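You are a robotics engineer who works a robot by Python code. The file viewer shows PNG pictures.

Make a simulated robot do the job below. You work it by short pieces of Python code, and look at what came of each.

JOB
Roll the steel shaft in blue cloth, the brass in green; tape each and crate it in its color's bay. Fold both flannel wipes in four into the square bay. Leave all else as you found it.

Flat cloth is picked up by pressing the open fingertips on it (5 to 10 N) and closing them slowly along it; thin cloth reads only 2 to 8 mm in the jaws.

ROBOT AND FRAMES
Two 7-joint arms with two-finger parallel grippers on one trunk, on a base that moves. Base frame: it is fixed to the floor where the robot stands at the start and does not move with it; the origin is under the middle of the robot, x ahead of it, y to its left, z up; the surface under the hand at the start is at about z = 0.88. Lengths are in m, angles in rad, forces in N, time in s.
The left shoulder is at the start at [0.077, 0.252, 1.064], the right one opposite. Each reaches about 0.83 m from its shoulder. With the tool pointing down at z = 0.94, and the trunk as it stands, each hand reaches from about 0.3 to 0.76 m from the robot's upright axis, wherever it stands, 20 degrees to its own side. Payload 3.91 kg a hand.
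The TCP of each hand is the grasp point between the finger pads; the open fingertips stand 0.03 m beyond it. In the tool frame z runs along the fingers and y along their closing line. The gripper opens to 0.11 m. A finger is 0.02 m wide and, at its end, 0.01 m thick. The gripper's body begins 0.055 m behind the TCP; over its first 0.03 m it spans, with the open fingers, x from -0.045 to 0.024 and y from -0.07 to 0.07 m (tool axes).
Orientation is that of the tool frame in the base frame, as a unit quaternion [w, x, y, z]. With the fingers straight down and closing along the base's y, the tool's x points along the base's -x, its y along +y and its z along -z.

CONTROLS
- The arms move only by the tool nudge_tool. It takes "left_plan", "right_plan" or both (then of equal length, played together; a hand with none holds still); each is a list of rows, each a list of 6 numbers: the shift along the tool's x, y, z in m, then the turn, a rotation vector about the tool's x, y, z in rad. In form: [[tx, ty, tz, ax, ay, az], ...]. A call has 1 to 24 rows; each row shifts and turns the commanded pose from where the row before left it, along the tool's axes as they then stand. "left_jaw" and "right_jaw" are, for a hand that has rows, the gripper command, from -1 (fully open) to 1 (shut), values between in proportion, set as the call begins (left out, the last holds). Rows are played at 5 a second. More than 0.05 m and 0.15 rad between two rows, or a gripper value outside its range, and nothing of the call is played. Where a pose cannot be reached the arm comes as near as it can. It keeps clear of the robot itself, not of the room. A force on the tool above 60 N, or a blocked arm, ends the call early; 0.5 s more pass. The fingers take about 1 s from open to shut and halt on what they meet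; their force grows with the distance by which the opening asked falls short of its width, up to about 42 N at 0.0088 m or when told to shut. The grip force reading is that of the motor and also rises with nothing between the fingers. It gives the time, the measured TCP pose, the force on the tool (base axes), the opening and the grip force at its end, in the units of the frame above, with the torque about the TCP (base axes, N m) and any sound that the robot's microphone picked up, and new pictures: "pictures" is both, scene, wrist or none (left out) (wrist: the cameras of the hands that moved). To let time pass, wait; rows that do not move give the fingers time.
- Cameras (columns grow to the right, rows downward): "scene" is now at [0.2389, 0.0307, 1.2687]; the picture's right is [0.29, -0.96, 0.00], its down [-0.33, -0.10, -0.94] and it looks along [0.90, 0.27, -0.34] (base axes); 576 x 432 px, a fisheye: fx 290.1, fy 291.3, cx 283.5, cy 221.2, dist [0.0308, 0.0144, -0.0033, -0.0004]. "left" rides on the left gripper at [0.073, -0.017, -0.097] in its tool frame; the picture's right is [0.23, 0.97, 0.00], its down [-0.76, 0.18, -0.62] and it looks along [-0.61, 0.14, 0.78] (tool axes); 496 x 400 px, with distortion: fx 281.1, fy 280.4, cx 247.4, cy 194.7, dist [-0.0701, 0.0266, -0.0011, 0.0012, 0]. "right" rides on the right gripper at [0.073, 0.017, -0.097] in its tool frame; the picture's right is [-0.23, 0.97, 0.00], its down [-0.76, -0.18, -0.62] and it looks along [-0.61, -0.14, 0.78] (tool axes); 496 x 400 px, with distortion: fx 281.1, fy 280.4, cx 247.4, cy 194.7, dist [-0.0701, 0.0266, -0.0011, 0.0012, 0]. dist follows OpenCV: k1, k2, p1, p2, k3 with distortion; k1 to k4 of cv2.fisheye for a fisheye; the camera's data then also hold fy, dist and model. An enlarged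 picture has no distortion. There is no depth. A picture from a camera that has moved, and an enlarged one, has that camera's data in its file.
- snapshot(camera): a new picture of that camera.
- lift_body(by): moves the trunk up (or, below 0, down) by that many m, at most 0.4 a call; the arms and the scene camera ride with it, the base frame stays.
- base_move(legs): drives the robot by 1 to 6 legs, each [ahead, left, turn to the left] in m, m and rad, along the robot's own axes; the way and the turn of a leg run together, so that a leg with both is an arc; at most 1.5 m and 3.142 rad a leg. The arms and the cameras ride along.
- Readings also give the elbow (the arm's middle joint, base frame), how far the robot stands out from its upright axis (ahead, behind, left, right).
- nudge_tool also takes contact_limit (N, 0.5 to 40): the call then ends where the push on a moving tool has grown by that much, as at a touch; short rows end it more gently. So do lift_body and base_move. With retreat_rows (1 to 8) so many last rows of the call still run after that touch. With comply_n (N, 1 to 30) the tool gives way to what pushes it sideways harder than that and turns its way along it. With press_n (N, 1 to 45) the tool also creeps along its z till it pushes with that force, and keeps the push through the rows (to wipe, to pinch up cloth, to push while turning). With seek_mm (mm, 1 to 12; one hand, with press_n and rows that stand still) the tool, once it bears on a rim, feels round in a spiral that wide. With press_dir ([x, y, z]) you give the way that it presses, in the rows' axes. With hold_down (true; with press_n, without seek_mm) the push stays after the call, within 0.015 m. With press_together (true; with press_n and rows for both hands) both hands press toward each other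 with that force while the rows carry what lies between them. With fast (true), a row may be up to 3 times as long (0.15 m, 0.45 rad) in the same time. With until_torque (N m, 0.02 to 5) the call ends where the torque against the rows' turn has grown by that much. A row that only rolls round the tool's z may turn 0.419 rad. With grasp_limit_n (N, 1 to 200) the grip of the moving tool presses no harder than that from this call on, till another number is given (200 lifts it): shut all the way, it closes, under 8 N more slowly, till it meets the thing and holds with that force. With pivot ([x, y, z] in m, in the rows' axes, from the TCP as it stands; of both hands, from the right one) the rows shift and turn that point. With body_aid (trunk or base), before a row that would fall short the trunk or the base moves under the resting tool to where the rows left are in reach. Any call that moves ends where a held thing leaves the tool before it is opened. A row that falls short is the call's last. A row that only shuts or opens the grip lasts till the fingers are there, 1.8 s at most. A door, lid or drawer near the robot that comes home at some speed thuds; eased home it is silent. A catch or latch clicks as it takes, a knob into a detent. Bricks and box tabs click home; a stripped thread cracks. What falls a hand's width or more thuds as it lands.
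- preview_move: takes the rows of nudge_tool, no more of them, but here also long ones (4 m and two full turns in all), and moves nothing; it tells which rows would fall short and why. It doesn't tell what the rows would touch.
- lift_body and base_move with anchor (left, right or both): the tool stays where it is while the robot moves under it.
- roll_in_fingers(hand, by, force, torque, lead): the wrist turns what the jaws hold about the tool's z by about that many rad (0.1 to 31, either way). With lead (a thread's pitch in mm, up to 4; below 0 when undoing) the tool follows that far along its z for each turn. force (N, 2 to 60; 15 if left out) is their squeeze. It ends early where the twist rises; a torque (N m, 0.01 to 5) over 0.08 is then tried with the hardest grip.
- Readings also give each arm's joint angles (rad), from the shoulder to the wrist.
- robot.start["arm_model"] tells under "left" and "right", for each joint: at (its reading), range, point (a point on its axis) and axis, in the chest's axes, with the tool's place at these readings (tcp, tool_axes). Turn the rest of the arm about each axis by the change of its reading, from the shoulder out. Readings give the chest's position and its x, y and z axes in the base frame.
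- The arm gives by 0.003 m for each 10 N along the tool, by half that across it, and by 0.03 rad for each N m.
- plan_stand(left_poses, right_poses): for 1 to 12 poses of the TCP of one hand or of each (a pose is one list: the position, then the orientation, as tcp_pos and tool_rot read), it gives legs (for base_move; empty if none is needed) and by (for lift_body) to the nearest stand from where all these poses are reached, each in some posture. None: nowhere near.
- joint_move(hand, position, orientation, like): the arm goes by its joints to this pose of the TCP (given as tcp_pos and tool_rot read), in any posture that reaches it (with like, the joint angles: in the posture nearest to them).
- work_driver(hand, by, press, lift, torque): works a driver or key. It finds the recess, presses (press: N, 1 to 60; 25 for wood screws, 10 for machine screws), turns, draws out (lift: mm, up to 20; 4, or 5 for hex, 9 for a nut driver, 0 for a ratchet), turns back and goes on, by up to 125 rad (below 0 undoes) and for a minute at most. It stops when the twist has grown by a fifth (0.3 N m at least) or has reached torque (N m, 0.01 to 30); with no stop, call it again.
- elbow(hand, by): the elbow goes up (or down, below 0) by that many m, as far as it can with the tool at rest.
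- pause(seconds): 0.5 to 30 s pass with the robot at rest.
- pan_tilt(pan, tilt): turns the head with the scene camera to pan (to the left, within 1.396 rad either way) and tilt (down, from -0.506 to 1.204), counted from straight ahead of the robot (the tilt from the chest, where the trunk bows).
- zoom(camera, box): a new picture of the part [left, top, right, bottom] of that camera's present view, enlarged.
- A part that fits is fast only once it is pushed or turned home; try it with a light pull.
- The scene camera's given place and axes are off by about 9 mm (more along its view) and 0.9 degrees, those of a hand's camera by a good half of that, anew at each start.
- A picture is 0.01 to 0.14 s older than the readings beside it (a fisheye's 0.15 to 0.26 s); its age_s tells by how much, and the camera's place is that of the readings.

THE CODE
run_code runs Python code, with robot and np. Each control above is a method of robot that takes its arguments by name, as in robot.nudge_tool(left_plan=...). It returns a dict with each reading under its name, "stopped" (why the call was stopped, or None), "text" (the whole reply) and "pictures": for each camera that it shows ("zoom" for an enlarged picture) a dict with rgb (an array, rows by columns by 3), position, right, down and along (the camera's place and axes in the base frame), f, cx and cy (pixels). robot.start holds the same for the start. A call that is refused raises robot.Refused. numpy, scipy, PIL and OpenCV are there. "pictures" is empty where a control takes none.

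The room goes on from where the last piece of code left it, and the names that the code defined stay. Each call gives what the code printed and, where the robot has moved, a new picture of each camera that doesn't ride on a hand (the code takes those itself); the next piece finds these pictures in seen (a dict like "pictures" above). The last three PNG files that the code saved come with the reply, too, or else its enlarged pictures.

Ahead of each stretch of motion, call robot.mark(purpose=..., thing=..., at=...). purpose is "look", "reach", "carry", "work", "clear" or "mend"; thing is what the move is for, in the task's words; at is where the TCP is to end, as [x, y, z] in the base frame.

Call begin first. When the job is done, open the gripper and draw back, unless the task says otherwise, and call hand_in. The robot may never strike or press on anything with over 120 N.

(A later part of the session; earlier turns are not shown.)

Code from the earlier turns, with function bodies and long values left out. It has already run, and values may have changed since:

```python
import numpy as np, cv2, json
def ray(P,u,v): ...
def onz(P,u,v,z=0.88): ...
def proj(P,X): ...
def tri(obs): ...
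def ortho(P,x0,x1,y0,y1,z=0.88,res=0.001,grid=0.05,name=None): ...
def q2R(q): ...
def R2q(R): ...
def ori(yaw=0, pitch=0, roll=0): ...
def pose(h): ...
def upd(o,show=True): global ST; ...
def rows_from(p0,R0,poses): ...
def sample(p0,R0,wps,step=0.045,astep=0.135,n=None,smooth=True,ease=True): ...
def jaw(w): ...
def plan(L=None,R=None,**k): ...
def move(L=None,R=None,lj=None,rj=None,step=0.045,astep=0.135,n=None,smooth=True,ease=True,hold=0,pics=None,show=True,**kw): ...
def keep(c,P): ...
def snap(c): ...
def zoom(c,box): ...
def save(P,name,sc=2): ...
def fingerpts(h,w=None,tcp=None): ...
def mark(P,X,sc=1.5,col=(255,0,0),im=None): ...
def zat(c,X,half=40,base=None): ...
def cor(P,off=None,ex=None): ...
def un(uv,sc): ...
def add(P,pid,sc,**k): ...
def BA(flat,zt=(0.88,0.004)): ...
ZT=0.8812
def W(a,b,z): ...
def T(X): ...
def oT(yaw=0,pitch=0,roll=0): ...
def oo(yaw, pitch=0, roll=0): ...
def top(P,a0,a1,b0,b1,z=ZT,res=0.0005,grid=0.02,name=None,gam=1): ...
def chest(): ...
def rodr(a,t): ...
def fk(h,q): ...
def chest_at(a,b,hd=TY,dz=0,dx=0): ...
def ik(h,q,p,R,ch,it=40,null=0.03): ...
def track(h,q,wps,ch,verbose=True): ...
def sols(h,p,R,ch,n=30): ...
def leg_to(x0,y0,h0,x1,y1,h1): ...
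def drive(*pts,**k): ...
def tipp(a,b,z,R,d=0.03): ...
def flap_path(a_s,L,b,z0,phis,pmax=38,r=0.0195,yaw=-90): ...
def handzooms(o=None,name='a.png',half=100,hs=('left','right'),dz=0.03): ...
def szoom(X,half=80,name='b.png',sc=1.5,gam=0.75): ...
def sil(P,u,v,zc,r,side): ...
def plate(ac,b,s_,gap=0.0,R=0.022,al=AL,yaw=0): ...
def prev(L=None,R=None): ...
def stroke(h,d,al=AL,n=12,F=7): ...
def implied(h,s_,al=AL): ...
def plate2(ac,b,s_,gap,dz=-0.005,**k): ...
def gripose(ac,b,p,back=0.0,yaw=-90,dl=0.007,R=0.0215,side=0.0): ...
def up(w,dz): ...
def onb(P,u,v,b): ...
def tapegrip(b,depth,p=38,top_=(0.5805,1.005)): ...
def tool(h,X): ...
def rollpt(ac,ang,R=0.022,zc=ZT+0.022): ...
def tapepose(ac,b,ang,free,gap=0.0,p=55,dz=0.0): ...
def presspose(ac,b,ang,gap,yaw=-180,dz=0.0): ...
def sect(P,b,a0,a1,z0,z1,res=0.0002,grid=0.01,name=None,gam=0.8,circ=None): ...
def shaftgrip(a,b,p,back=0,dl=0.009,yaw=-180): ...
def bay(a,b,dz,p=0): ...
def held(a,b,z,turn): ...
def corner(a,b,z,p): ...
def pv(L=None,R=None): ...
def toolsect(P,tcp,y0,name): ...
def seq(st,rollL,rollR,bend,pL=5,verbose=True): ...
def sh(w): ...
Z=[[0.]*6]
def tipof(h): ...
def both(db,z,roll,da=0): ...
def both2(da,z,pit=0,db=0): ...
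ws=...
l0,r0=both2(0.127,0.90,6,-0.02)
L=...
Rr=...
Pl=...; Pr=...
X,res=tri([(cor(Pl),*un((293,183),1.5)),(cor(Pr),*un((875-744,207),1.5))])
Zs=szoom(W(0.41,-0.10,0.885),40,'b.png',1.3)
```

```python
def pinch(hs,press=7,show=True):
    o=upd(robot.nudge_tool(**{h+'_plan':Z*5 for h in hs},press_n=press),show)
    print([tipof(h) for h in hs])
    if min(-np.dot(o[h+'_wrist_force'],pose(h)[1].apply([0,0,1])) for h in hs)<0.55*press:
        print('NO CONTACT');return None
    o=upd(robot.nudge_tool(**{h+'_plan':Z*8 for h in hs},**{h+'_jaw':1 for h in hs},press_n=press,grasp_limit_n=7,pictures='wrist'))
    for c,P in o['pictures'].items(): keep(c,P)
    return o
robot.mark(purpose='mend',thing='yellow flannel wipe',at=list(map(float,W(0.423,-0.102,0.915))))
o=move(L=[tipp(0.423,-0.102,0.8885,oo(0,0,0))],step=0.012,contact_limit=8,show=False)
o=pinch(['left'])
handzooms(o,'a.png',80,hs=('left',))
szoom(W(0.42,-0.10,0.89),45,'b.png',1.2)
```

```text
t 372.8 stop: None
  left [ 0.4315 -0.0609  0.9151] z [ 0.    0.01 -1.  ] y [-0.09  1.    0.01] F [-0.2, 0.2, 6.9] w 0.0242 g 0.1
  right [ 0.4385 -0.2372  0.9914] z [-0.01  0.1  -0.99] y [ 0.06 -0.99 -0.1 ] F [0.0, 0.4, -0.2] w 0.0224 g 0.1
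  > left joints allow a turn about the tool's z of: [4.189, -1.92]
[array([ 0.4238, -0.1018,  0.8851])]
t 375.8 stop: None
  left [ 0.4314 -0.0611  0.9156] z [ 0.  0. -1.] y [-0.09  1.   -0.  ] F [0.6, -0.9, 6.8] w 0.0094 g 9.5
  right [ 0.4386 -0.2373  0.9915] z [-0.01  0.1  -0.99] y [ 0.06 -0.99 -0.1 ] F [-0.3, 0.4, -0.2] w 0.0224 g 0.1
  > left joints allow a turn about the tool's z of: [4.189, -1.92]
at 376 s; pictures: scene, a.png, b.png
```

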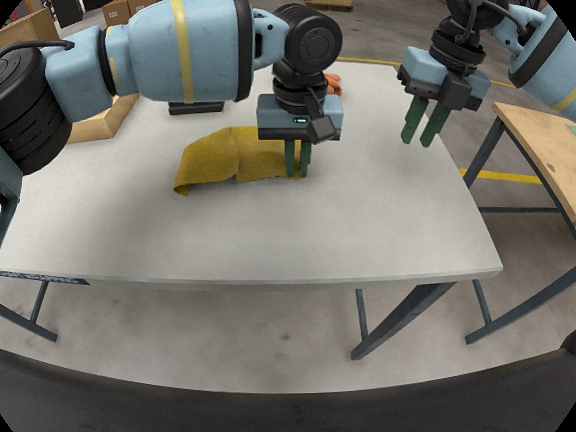

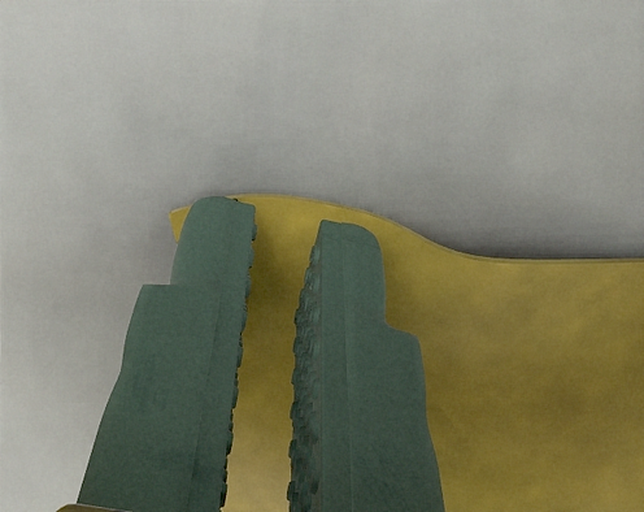

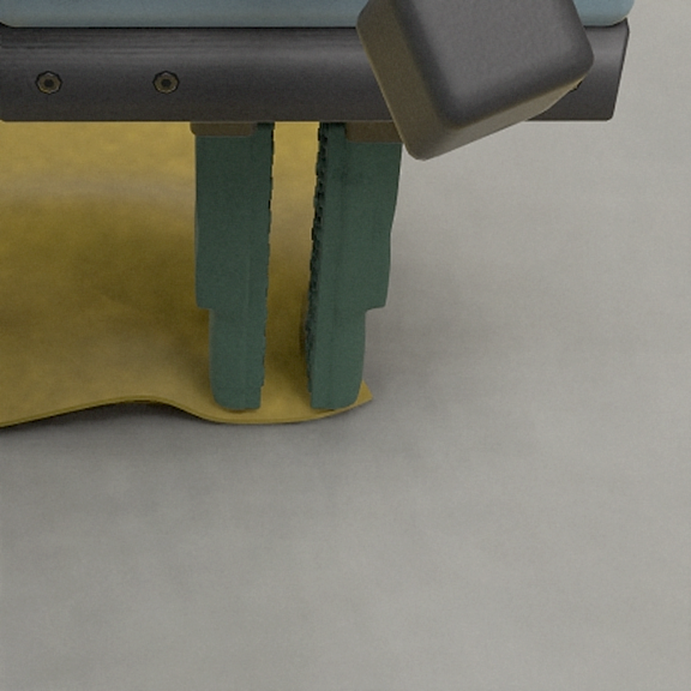

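```python
robot.mark(purpose='mend',thing='yellow flannel wipe',at=list(map(float,W(0.424,-0.097,0.915))))
o=move(L=[tipp(0.4238,-0.1018,0.893,oo(0,0,0))],n=2,show=False)
o=move(L=[tipp(0.424,-0.097,0.898,oo(0,0,0))],lj=jaw(0.034),n=2,grasp_limit_n=200,pics='wrist')
Pl=o['pictures']['left'];top(Pl,0.37,0.50,-0.16,-0.02,z=ZT+0.003,res=0.0002,grid=0.01,name='a.png')
Zs=szoom(W(0.41,-0.10,0.885),40,'b.png',1.3)
top(Zs,0.37,0.50,-0.16,-0.02,z=ZT+0.003,res=0.0002,grid=0.01,name='c.png');
```

```text
t 377.8 stop: None
  left [ 0.4316 -0.0555  0.9265] z [ 0.  0. -1.] y [-0.1  1.   0. ] F [-0.1, 0.3, 0.7] w 0.0342 g 0.0
  right [ 0.4389 -0.2373  0.9913] z [-0.01  0.1  -0.99] y [ 0.06 -0.99 -0.1 ] F [-0.3, 0.4, 0.1] w 0.0224 g 0.1
  > left joints allow a turn about the tool's z of: [4.189, -1.92]
at 378 s; pictures: scene, a.png, b.png, c.png
```

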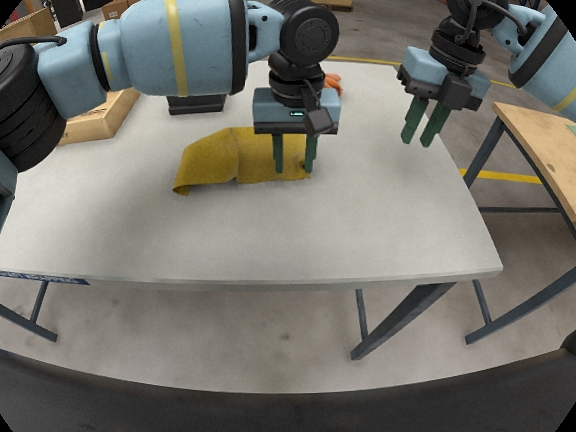

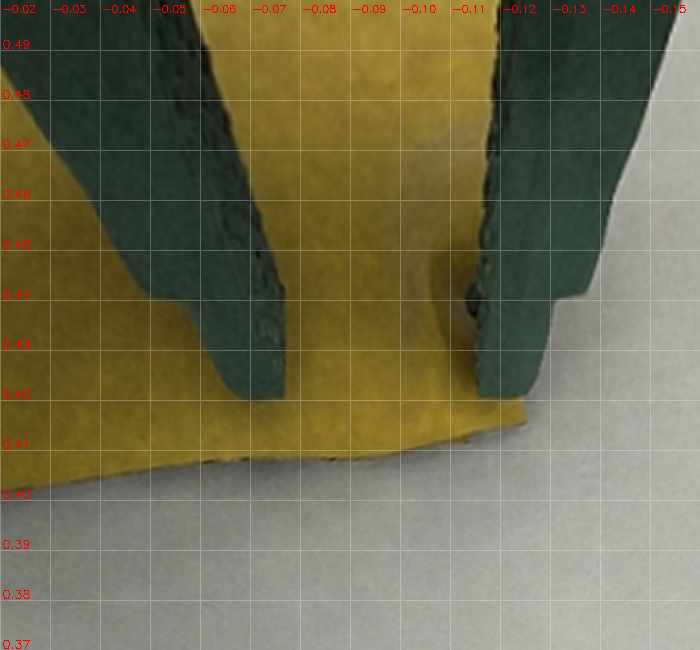

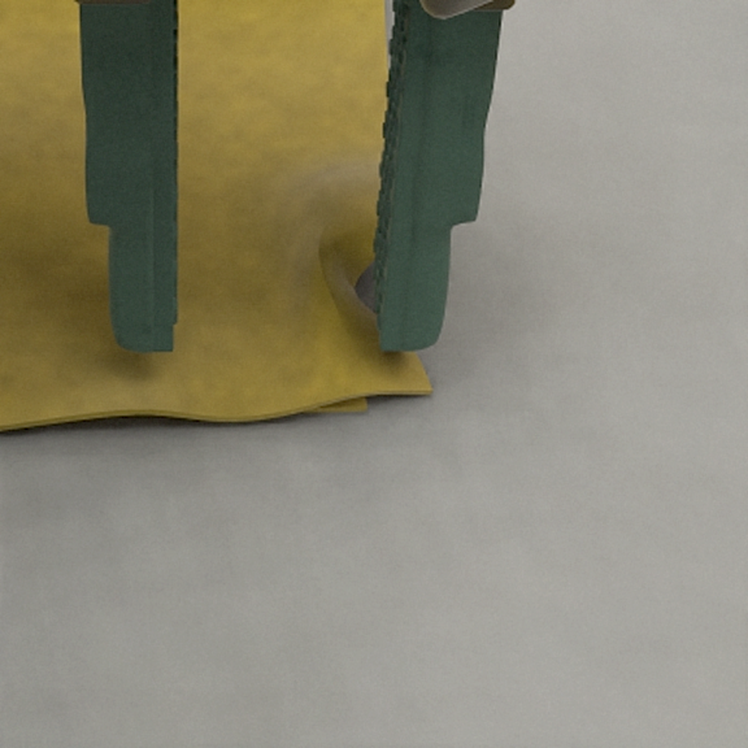

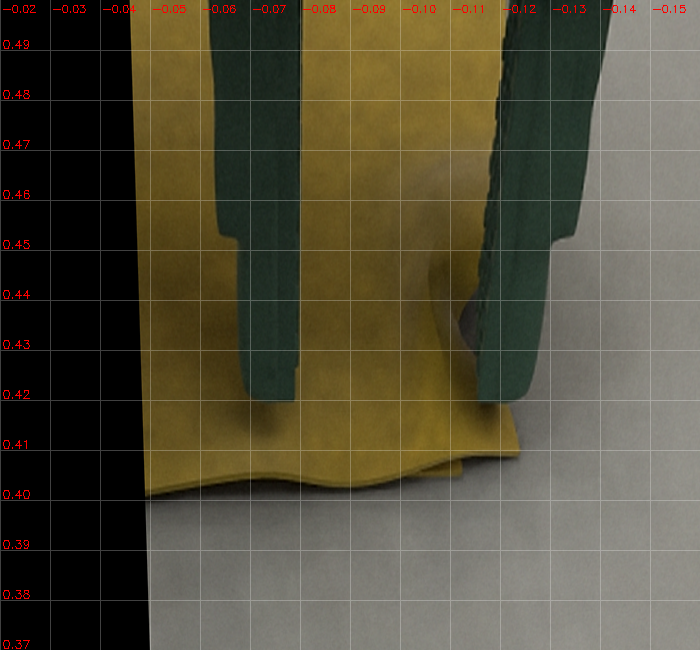

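```python
o=move(L=[tipp(0.424,-0.091,0.8895,oo(0,0,0))],step=0.008,contact_limit=8,show=False)
o=pinch(['left'])
handzooms(o,'a.png',80,hs=('left',))
szoom(W(0.42,-0.10,0.89),45,'b.png',1.2)
```

```text
t 379.7 stop: None
  left [ 0.4303 -0.0506  0.9153] z [ 0.  0. -1.] y [-0.1  1.  -0. ] F [-0.4, 0.3, 6.6] w 0.0342 g 0.1
  right [ 0.4385 -0.2372  0.9914] z [-0.01  0.1  -0.99] y [ 0.06 -0.99 -0.1 ] F [-0.3, 0.3, -0.1] w 0.0224 g 0.0
  > left joints allow a turn about the tool's z of: [4.189, -2.094]
[array([ 0.4236, -0.0916,  0.8853])]
t 383.5 stop: None
  left [ 0.4307 -0.0508  0.9154] z [-0.  0. -1.] y [-0.09  1.    0.  ] F [-0.2, 0.1, 6.4] w 0.0027 g 9.1
  right [ 0.4385 -0.2373  0.9915] z [-0.01  0.1  -0.99] y [ 0.06 -0.99 -0.1 ] F [-0.4, 0.3, 0.1] w 0.0224 g 0.1
  > left joints allow a turn about the tool's z of: [4.189, -2.094]
at 384 s; pictures: scene, a.png, b.png
```

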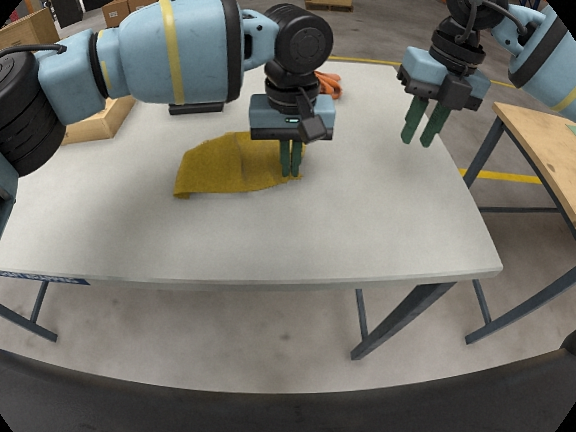

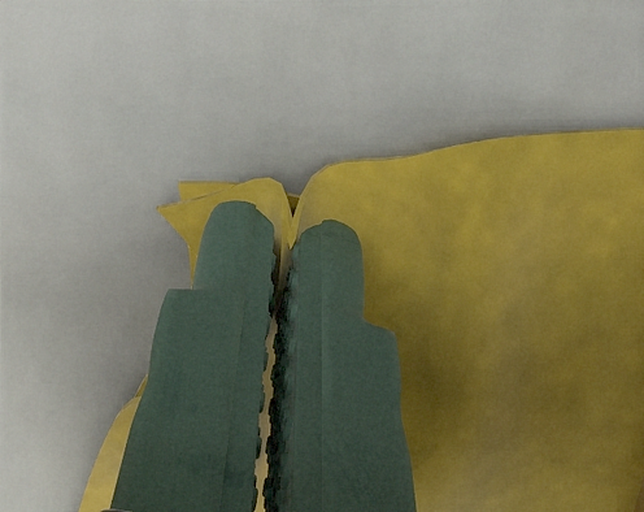

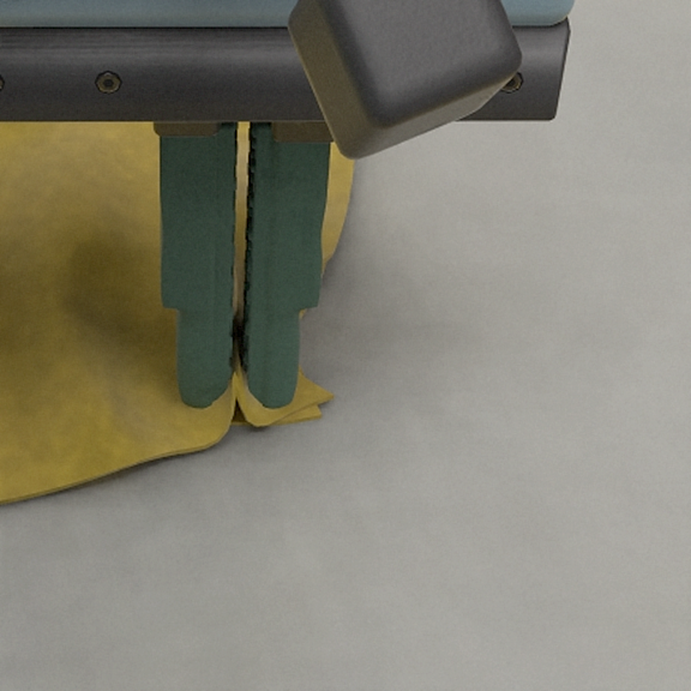

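```python
L=[tipp(0.43,-0.088,0.92,oo(-8,0,0)),tipp(0.47,-0.06,0.965,oo(-60,6,-10)),tipp(0.535,-0.03,0.975,oo(-130,12,-22))]
Rr=[tipp(0.415,-0.272,0.96,oo(-182,0,6)),tipp(0.415,-0.25,0.955,oo(-180,0,5)),tipp(0.415,-0.20,0.945,oo(-180,0,3))]
if prev(L+[L[-1]],Rr+[tipp(0.42,-0.085,0.884,oo(-180,0,0))]):
    robot.mark(purpose='mend',thing='yellow flannel wipe',at=list(map(float,L[-1][0])))
    o=move(L=L,R=Rr,lj=1,rj=jaw(0.032),step=0.025,grasp_limit_n=25,pics='wrist')
    Pl,Pr=o['pictures']['left'],o['pictures']['right']
    save((255*(np.hstack([Pl['rgb'],Pr['rgb']])/255.)**0.7).astype(np.uint8),'a.png',1.5)
    Zs=szoom(W(0.45,-0.05,0.91),80,'b.png',1.3)
    top(Zs,0.34,0.50,-0.16,0.0,z=ZT+0.002,res=0.00025,grid=0.01,name='c.png');
```

```text
every row is in reach
t 387.8 stop: None
  left [0.5286 0.0321 0.9981] z [ 0.23 -0.36 -0.91] y [ 0.76 -0.52  0.39] F [-0.3, -0.4, 0.1] w 0.0024 g 24.4
  right [ 0.433  -0.1604  0.9745] z [-0.01  0.05 -1.  ] y [ 0.1  -0.99 -0.05] F [0.0, 0.1, 0.1] w 0.0323 g 0.0
  > left joints allow a turn about the tool's z of: [1.571, -4.538]
  > right joints allow a turn about the tool's z of: [1.92, -4.014]
at 388 s; pictures: scene, a.png, b.png, c.png
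```

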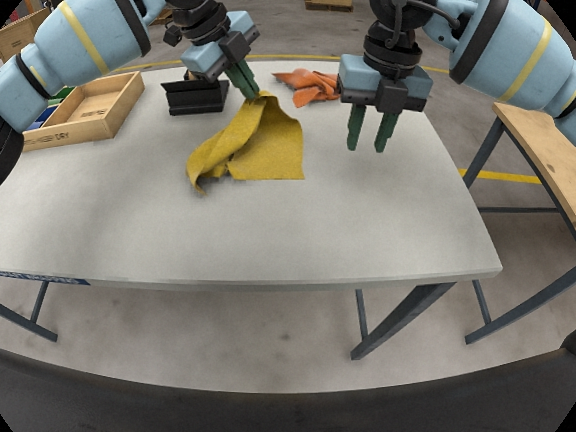

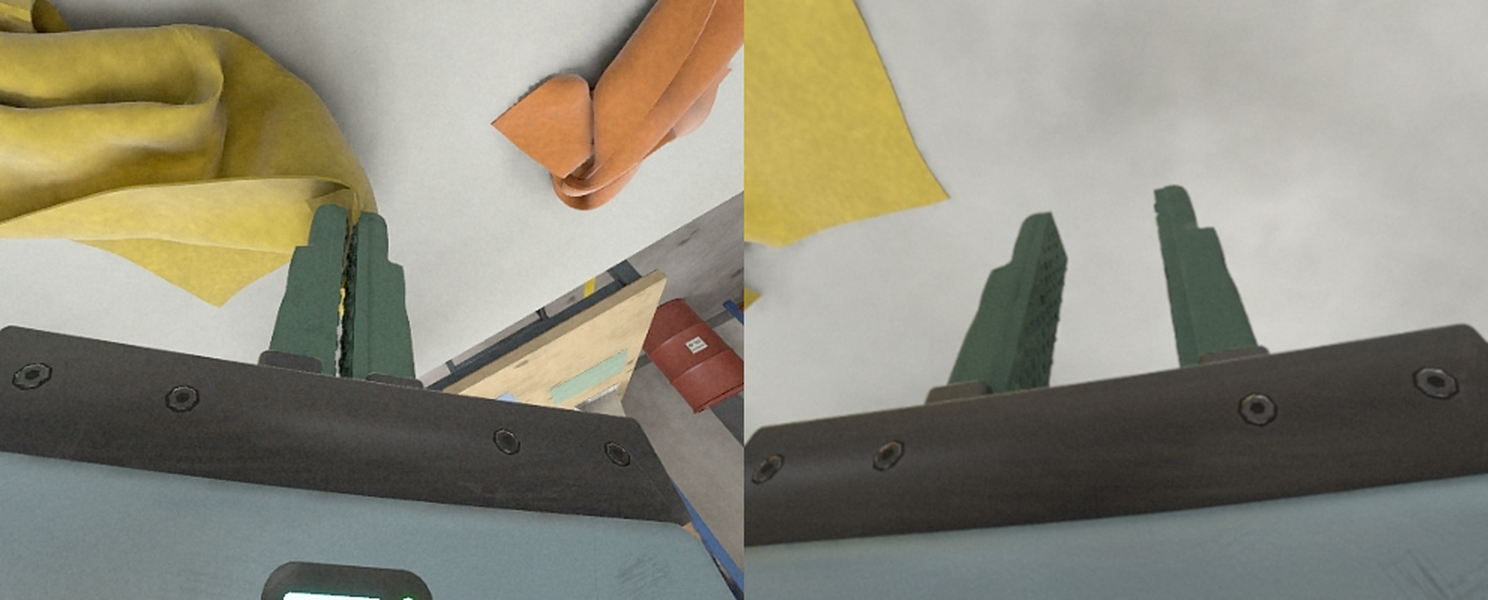

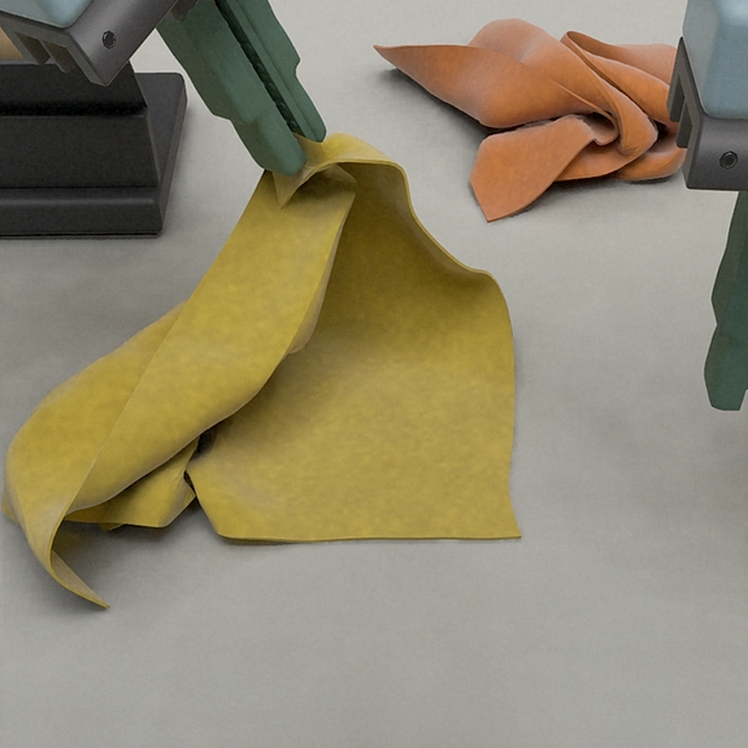

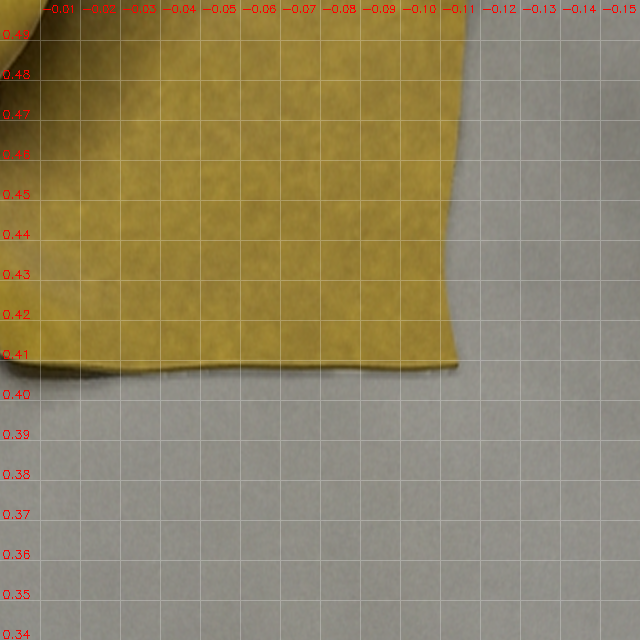

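```python
B_=T(onz(cor(Pr),*un((950-744,197),1.5),ZT+0.002));print(B_)
Rr=[tipp(0.421,-0.125,0.925,oo(-180,0,1)),tipp(0.4245,-0.093,0.90,oo(-180,0,0))]
robot.mark(purpose='mend',thing='yellow flannel wipe',at=list(map(float,W(0.4245,-0.091,0.912))))
o=move(R=Rr,step=0.03,pics='wrist')
Pr=o['pictures']['right'];top(Pr,0.37,0.50,-0.16,-0.02,z=ZT+0.002,res=0.0002,grid=0.01,name='a.png')
save(Pr,'r.png',1.5);print(tipof('right'))
```

```text
[ 0.4131 -0.1168  0.8832]
t 389.2 stop: None
  left [0.5286 0.0324 0.9981] z [ 0.23 -0.36 -0.91] y [ 0.76 -0.52  0.39] F [-0.4, 0.1, 0.4] w 0.0024 g 24.1
  right [ 0.4316 -0.0516  0.9298] z [-0.01  0.   -1.  ] y [ 0.1 -1.  -0. ] F [0.0, 0.3, -0.1] w 0.0323 g 0.0
  > right joints allow a turn about the tool's z of: [1.745, -4.014]
[ 0.4245 -0.0927  0.8998]
at 389 s; pictures: scene, a.png, r.png
```

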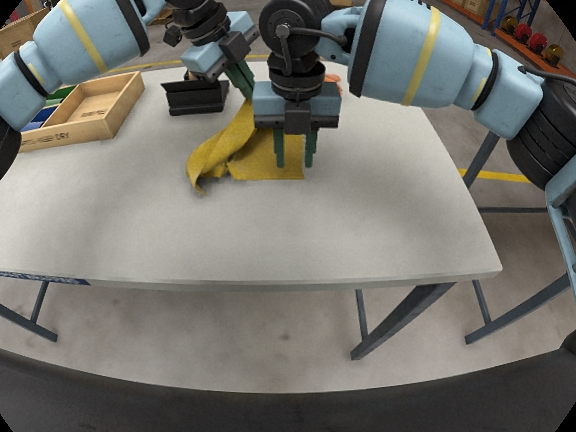

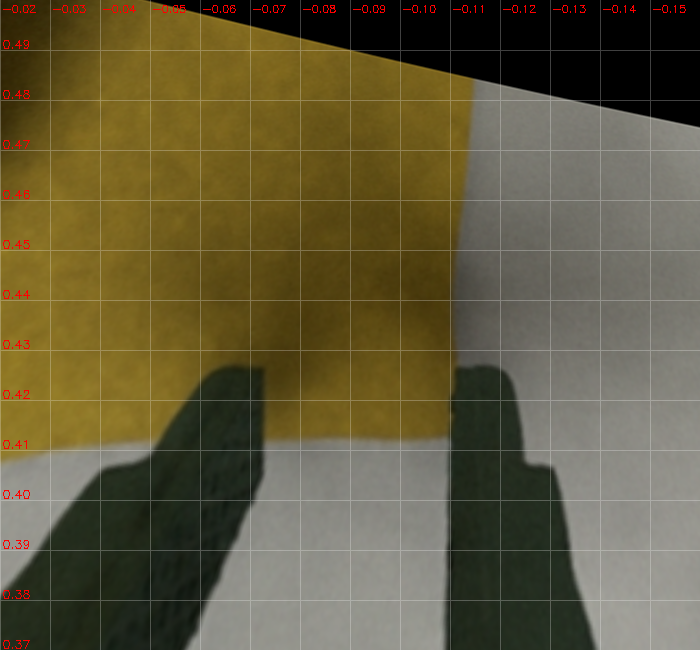

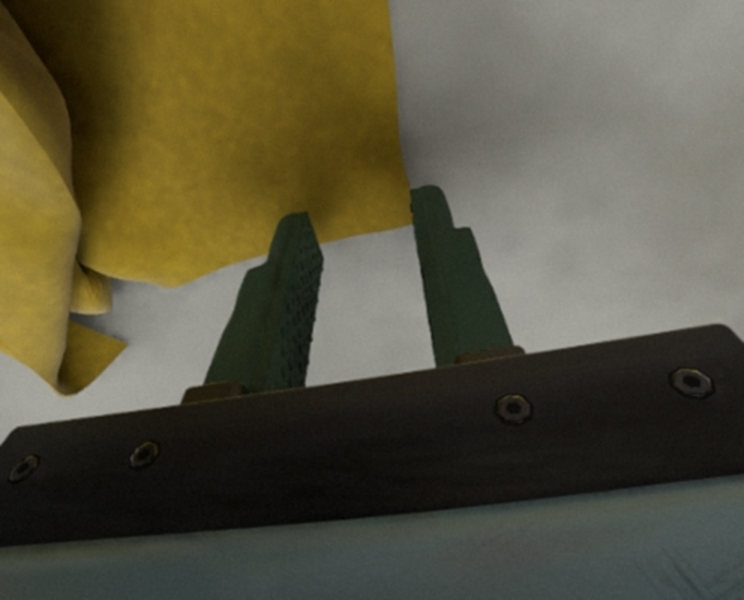

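```python
o=move(R=[tipp(0.4245,-0.088,0.8855,oo(-180,0,0))],step=0.01,contact_limit=8,show=False)
o=pinch(['right'])
handzooms(o,'a.png',80,hs=('right',))
for (aL,aR,bL,bR,pL,pR,rL,rR) in [(0.52,0.275,0.03,0.03,30,10,-10,10),(0.52,0.275,0.02,0.02,25,0,-15,15),(0.53,0.285,0.0,0.0,30,0,-10,10),(0.51,0.28,0.06,-0.025,25,10,-5,10)]:
    L=[tipp(0.53,-0.02,1.05,oo(-160,20,-15)),tipp(aL,bL,1.145,oo(-180,pL,rL))]
    Rr=[tipp(0.36,-0.06,1.03,oo(-180,0,5)),tipp(aR,bR,1.145,oo(-180,pR,rR))]
    print(aL,aR,bL,bR,pL,pR,rL,rR,pv(L,Rr)[:400])
```

```text
t 391.5 stop: None
  left [0.5282 0.0323 0.9981] z [ 0.23 -0.36 -0.91] y [ 0.76 -0.52  0.39] F [-0.6, 0.1, 0.2] w 0.0024 g 23.9
  right [ 0.4306 -0.0471  0.9118] z [ 0.01  0.   -1.  ] y [ 0.1 -1.  -0. ] F [-0.3, -1.2, 7.1] w 0.0323 g 0.2
  > right joints allow a turn about the tool's z of: [1.745, -4.189]
[array([ 0.4243, -0.088 ,  0.8818])]
t 395.3 stop: None
  left [0.5281 0.0324 0.9984] z [ 0.23 -0.36 -0.91] y [ 0.76 -0.52  0.39] F [-0.3, 0.2, 0.2] w 0.0024 g 24.1
  right [ 0.4306 -0.0466  0.9118] z [ 0.  0. -1.] y [ 0.1 -1.  -0. ] F [-0.6, 1.3, 8.6] w 0.0 g 20.3
  > right joints allow a turn about the tool's z of: [1.745, -4.189]
0.52 0.275 0.03 0.03 30 10 -10 10 right hand would fall short: row 2 (row 2: the arm would meet the robot's body; short by 0.046 m and 0.052 rad; the last pose is in reach with the trunk moved by 0.05 m; with body_aid the robot looks for a place from which the rows are in reach)
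0.52 0.275 0.02 0.02 25 0 -15 15 right hand would fall short: row 2 (row 2: the arm would meet the robot's body; short by 0.01 m and 0.017 rad; another posture of the arm reaches the last pose; with body_aid the robot looks for a place from which the rows are in reach)
0.53 0.285 0.0 0.0 30 0 -10 10 every row is in reach
0.51 0.28 0.06 -0.025 25 10 -5 10 right hand would fall short: row 2 (row 2: the arm would meet the robot's body; short by 0.037 m and 0.052 rad; the last pose is in reach with the trunk moved by 0.05 m; with body_aid the robot looks for a place from which the rows are in reach)
at 395 s; pictures: scene, a.png
```

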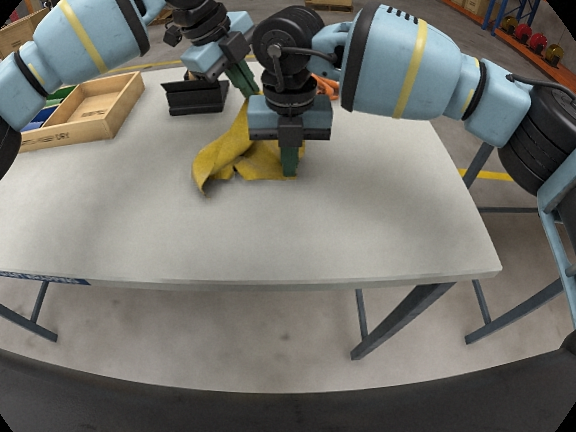

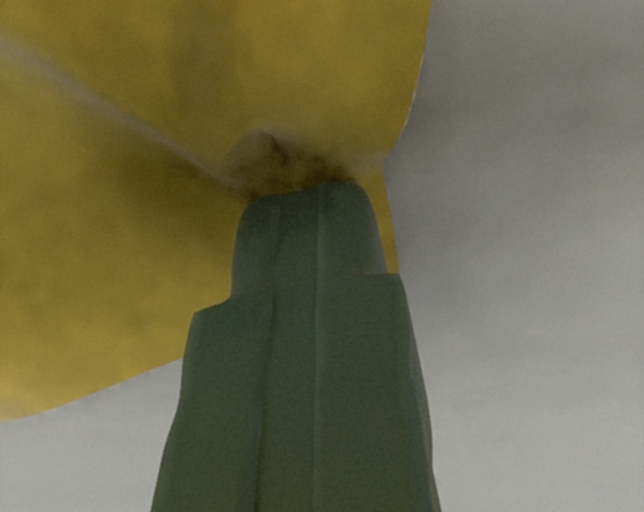

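```python
Zs=szoom(W(0.425,-0.085,0.89),40,'b.png',1.3)
save((255*(snap('right')['rgb']/255.)**0.7).astype(np.uint8),'r.png',1.8)
Zl=zat('left',W(0.425,-0.085,0.89),50);save(Zl,'l.png',1.4)
```

```text
at 395 s; pictures: b.png, r.png, l.png
```

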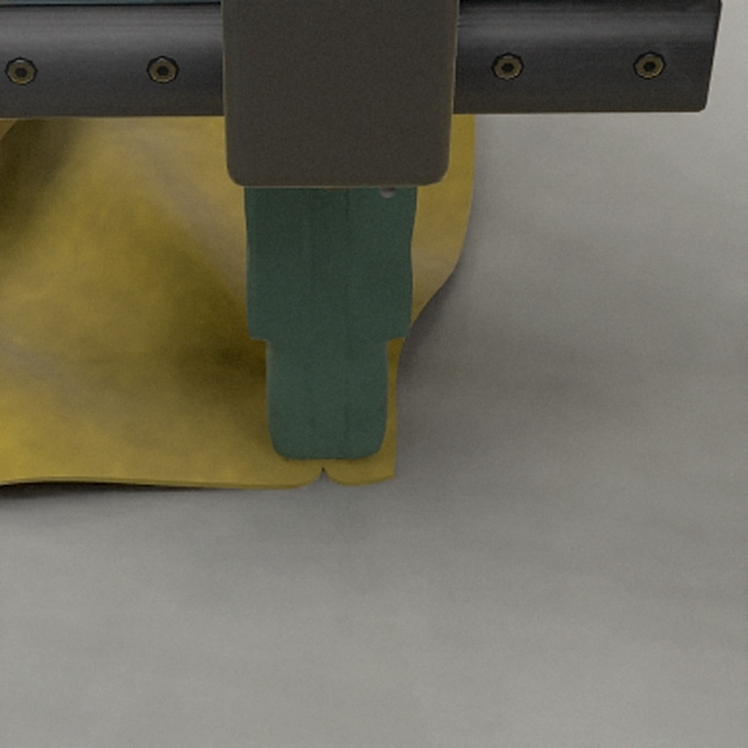

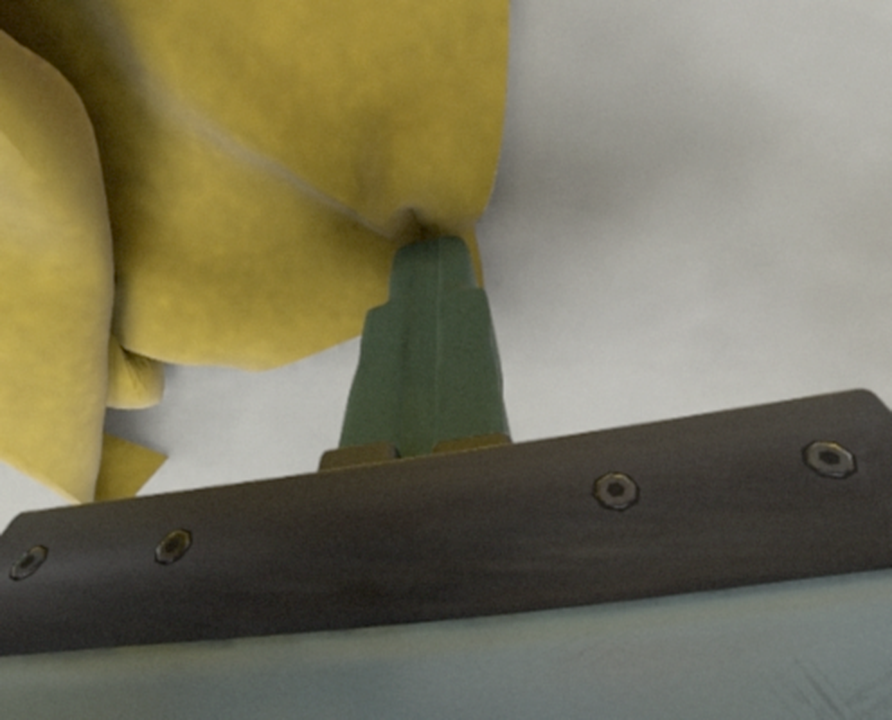

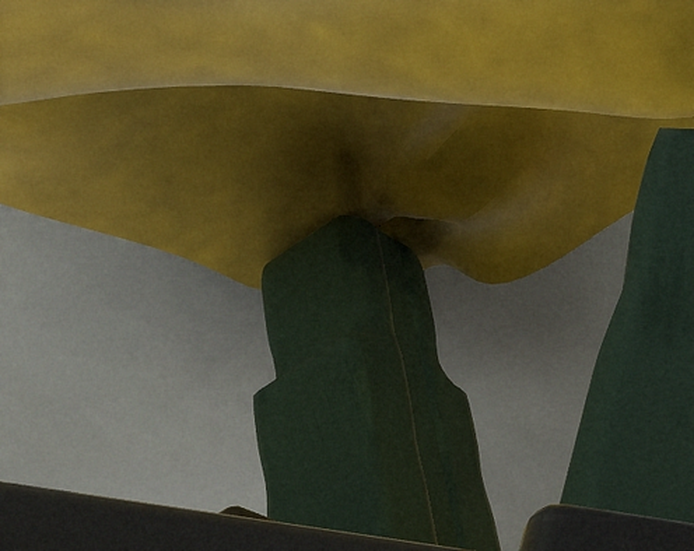

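```python
robot.mark(purpose='mend',thing='yellow flannel wipe',at=list(map(float,W(0.426,-0.083,0.912))))
o=move(R=[tipp(0.4245,-0.088,0.892,oo(-180,0,0))],n=2,show=False)
o=move(R=[tipp(0.426,-0.083,0.897,oo(-180,0,0))],rj=jaw(0.04),n=2,grasp_limit_n=200,pics='wrist')
Pr=o['pictures']['right'];top(Pr,0.37,0.50,-0.16,-0.02,z=ZT+0.002,res=0.0002,grid=0.01,name='a.png')
Zs=szoom(W(0.42,-0.085,0.885),40,'b.png',1.3)
top(Zs,0.37,0.50,-0.16,-0.02,z=ZT+0.002,res=0.0002,grid=0.01,name='c.png');
```

```text
t 397.1 stop: None
  left [0.5285 0.0324 0.9981] z [ 0.23 -0.36 -0.91] y [ 0.76 -0.52  0.39] F [-0.4, 0.0, 0.3] w 0.0024 g 24.4
  right [ 0.4325 -0.0419  0.9268] z [-0.01 -0.   -1.  ] y [ 0.1 -1.   0. ] F [-0.6, 0.1, 0.1] w 0.04 g 0.1
  > right joints allow a turn about the tool's z of: [1.745, -4.014]
at 397 s; pictures: scene, a.png, b.png, c.png
```

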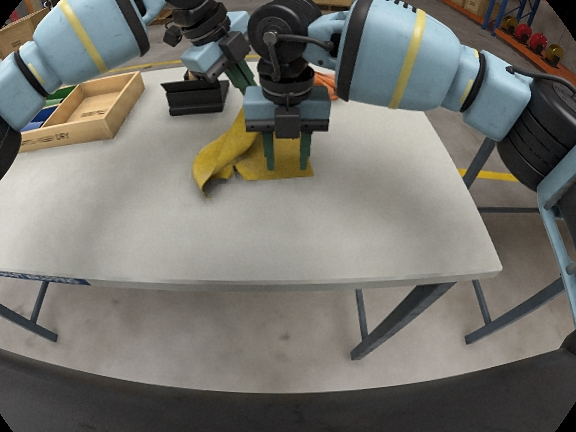

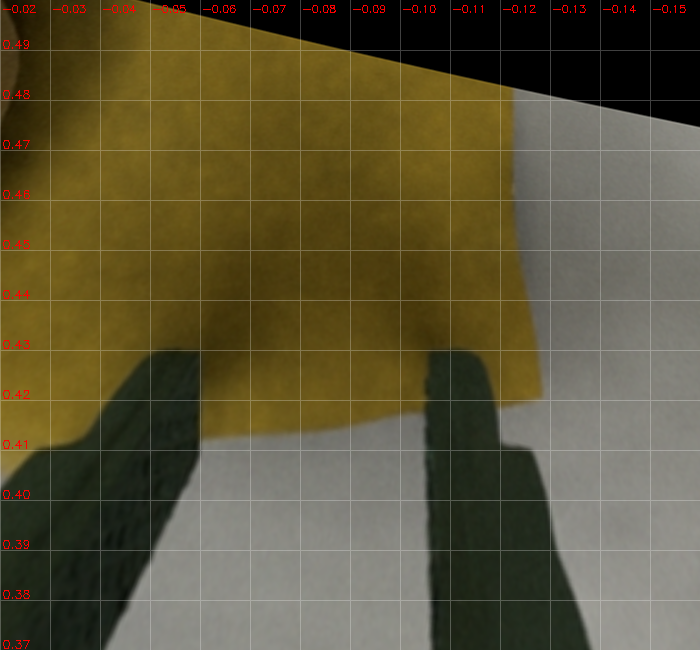

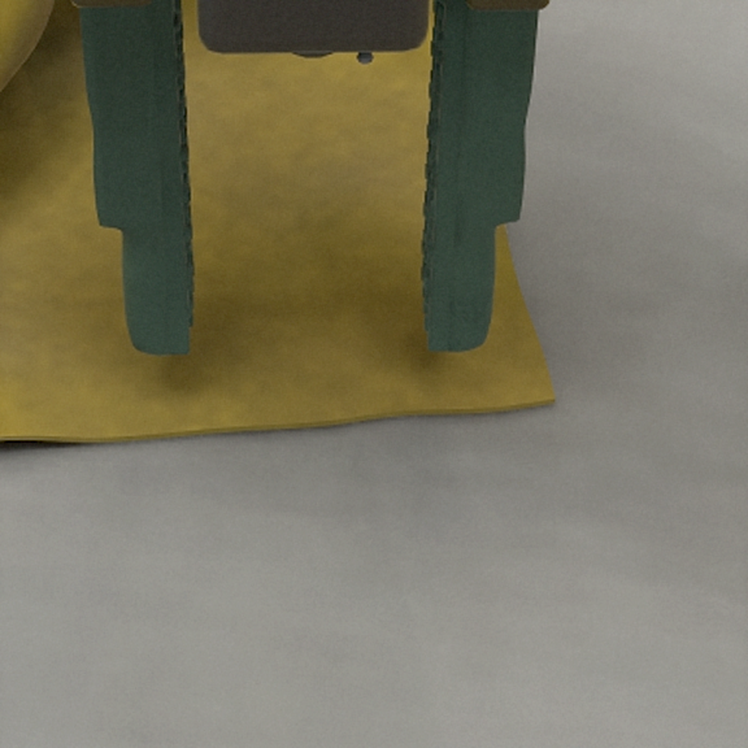

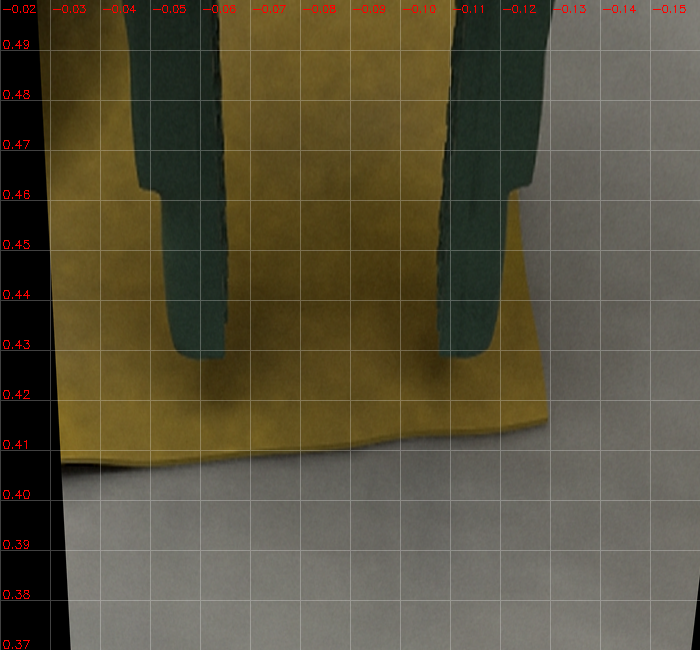

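```python
o=move(R=[tipp(0.427,-0.093,0.891,oo(-180,0,0)),tipp(0.427,-0.0965,0.8855,oo(-180,0,0))],step=0.008,contact_limit=8,show=False)
o=pinch(['right'],press=6)
handzooms(o,'a.png',80,hs=('right',))
Zs=szoom(W(0.425,-0.09,0.89),40,'b.png',1.2)
```

```text
t 399.6 stop: None
  left [0.5281 0.0323 0.9982] z [ 0.23 -0.36 -0.91] y [ 0.76 -0.52  0.39] F [-0.3, -0.1, 0.1] w 0.0024 g 23.6
  right [ 0.4342 -0.0555  0.9118] z [ 0.    0.01 -1.  ] y [ 0.09 -1.   -0.01] F [-0.1, -0.7, 6.3] w 0.04 g 0.1
  > right joints allow a turn about the tool's z of: [1.745, -4.014]
[array([ 0.427 , -0.0966,  0.8818])]
t 403.8 stop: None
  left [0.5281 0.0323 0.9983] z [ 0.23 -0.36 -0.91] y [ 0.76 -0.52  0.39] F [-0.2, 0.1, 0.4] w 0.0024 g 23.9
  right [ 0.434  -0.0555  0.9118] z [ 0.01  0.01 -1.  ] y [ 0.09 -1.   -0.01] F [0.0, -0.7, 6.0] w 0.0026 g 17.3
  > right joints allow a turn about the tool's z of: [1.745, -4.014]
at 404 s; pictures: scene, a.png, b.png
```

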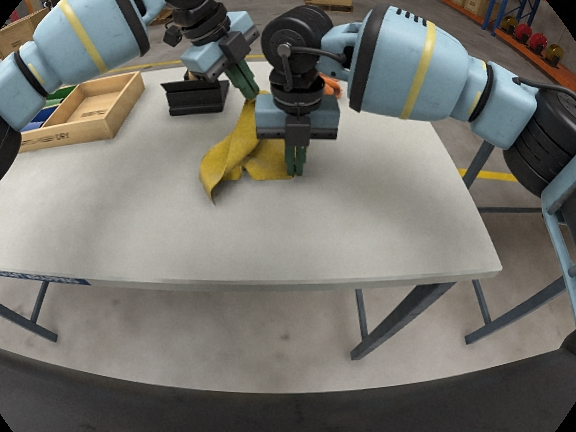

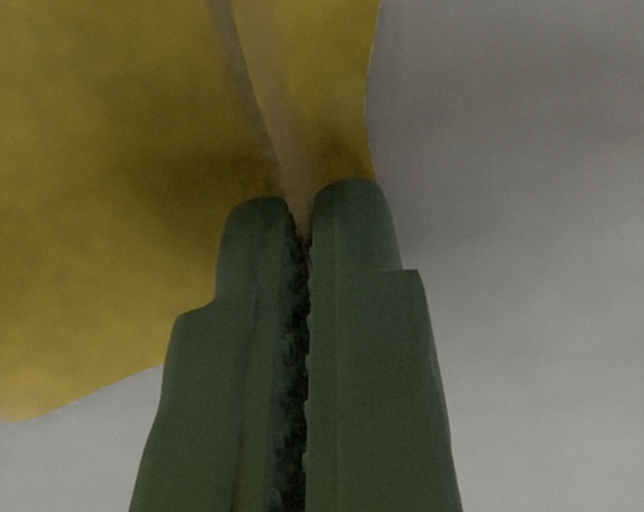

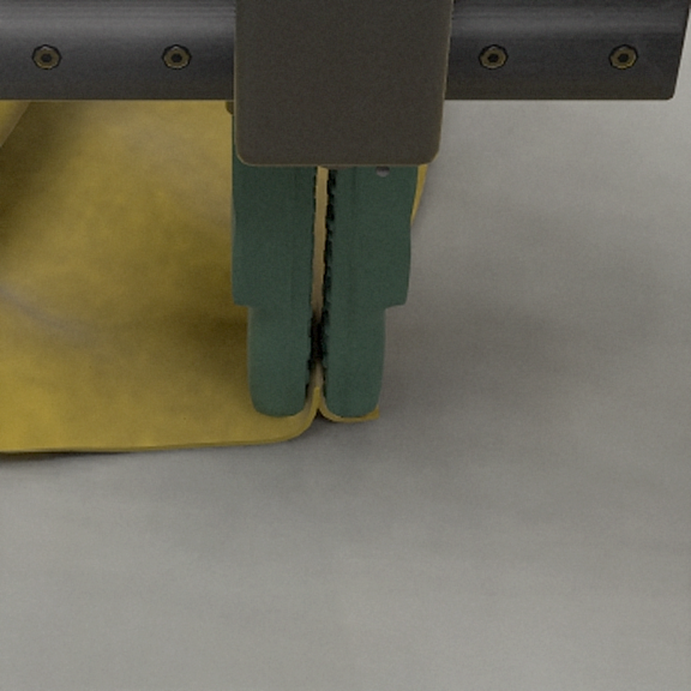

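```python
L=[tipp(0.535,-0.015,1.0,oo(-122,14,-18)),tipp(0.535,0.03,1.07,oo(-105,22,-10)),tipp(0.535,0.058,1.135,oo(-90,28,-4))]
Rr=[tipp(0.435,-0.11,0.945,oo(-168,3,0)),tipp(0.49,-0.165,1.05,oo(-125,17,2)),tipp(0.535,-0.19,1.135,oo(-90,28,4))]
def both3(a,z,p,s=0.248,bc=-0.066,r=0): return tipp(a,bc+s/2,z+0.001,oo(-90,p,-r)),tipp(a,bc-s/2,z,oo(-90,p,r))
lay=[both3(0.51,1.098,27),both3(0.44,1.035,25),both3(0.37,0.965,22),both3(0.295,0.902,18)]
if prev(L+[w[0] for w in lay],Rr+[w[1] for w in lay]):
    robot.mark(purpose='mend',thing='yellow flannel wipe',at=list(map(float,L[-1][0])))
    o=move(L=L,R=Rr,lj=1,rj=1,step=0.025,grasp_limit_n=25,pics='wrist')
    Pl,Pr=o['pictures']['left'],o['pictures']['right']
    save((255*(np.hstack([Pl['rgb'],Pr['rgb']])/255.)**0.7).astype(np.uint8),'a.png',1.5)
    Zs=szoom(W(0.53,-0.066,1.0),110,'b.png',1.3)
```

```text
every row is in reach
t 407.3 stop: None
  left [0.5137 0.1089 1.1622] z [ 0.47 -0.02 -0.88] y [0.88 0.08 0.47] F [0.1, -3.1, -0.1] w 0.0024 g 24.0
  right [ 0.5376 -0.1385  1.1595] z [ 0.46  0.11 -0.88] y [0.88 0.09 0.47] F [-0.4, 3.0, -0.2] w 0.0024 g 25.4
  > left joints allow a turn about the tool's z of: [2.269, -3.665]
  > right joints allow a turn about the tool's z of: [3.665, -2.094]
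at 409 s; pictures: scene, a.png, b.png
```

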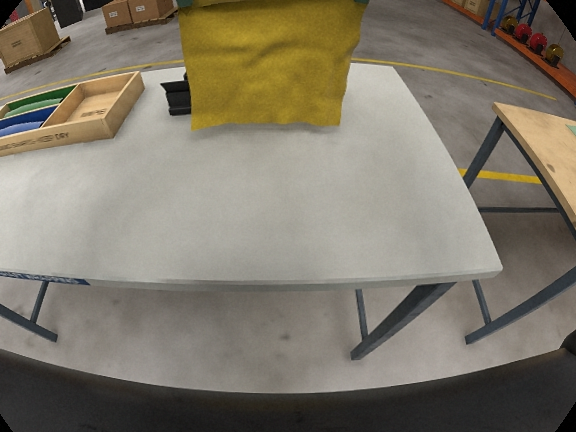

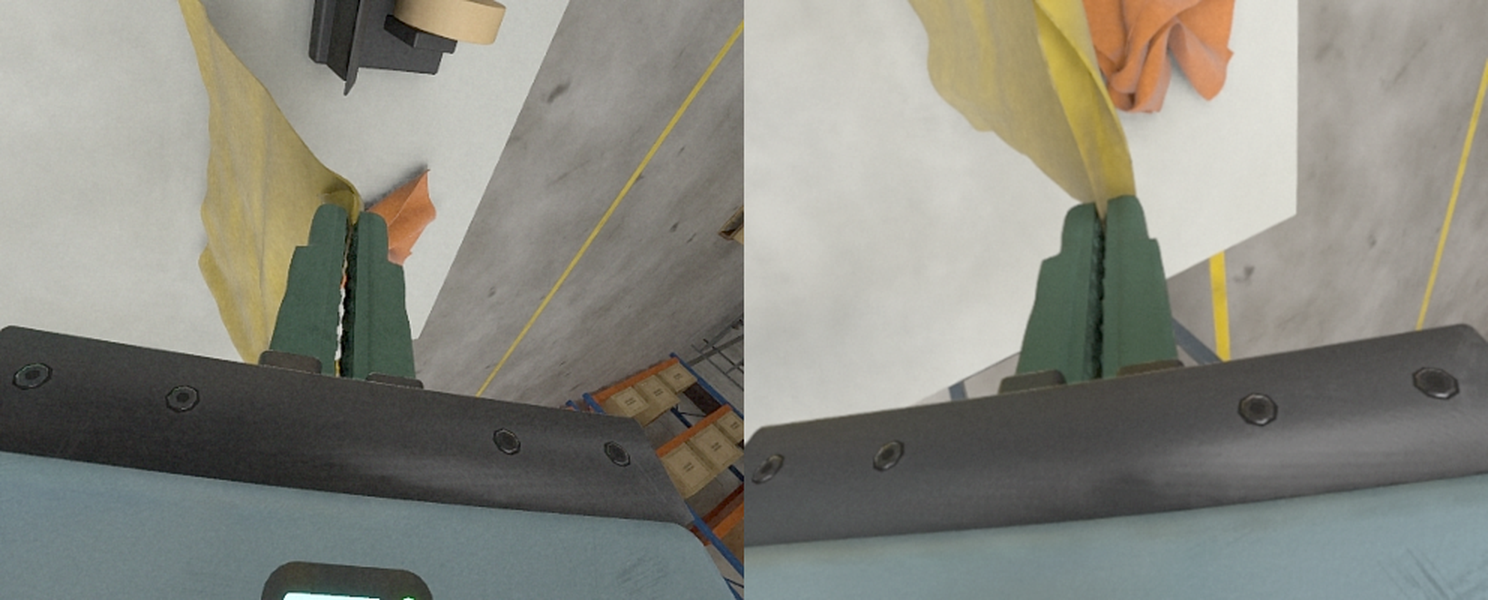

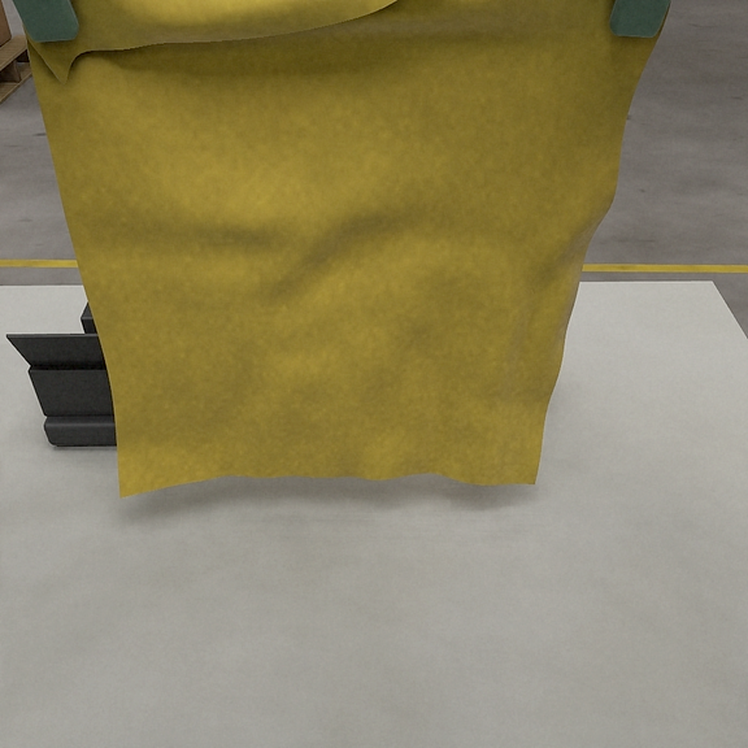

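```python
lay=[both3(0.52,1.108,27,0.245),both3(0.452,1.04,25,0.245),both3(0.378,0.968,22,0.245),both3(0.306,0.903,18,0.245)]
robot.mark(purpose='mend',thing='yellow flannel wipe',at=list(map(float,lay[-1][0][0])))
o=move(L=[w[0] for w in lay],R=[w[1] for w in lay],step=0.02,pics='wrist')
Pl,Pr=o['pictures']['left'],o['pictures']['right']
save((255*(np.hstack([Pl['rgb'],Pr['rgb']])/255.)**0.7).astype(np.uint8),'a.png',1.5)
Zs=szoom(W(0.38,-0.066,0.89),125,'b.png',1.3)
```

```text
t 414.0 stop: None
  left [0.2896 0.085  0.9323] z [ 0.31  0.03 -0.95] y [0.95 0.09 0.31] F [0.4, -3.0, -0.1] w 0.0024 g 23.8
  right [ 0.3127 -0.1595  0.9317] z [ 0.31  0.03 -0.95] y [0.95 0.09 0.31] F [-0.6, 3.4, 0.3] w 0.0024 g 25.4
  > left joints allow a turn about the tool's z of: [2.967, -2.967]
  > right joints allow a turn about the tool's z of: [2.967, -2.967]
at 414 s; pictures: scene, a.png, b.png
```

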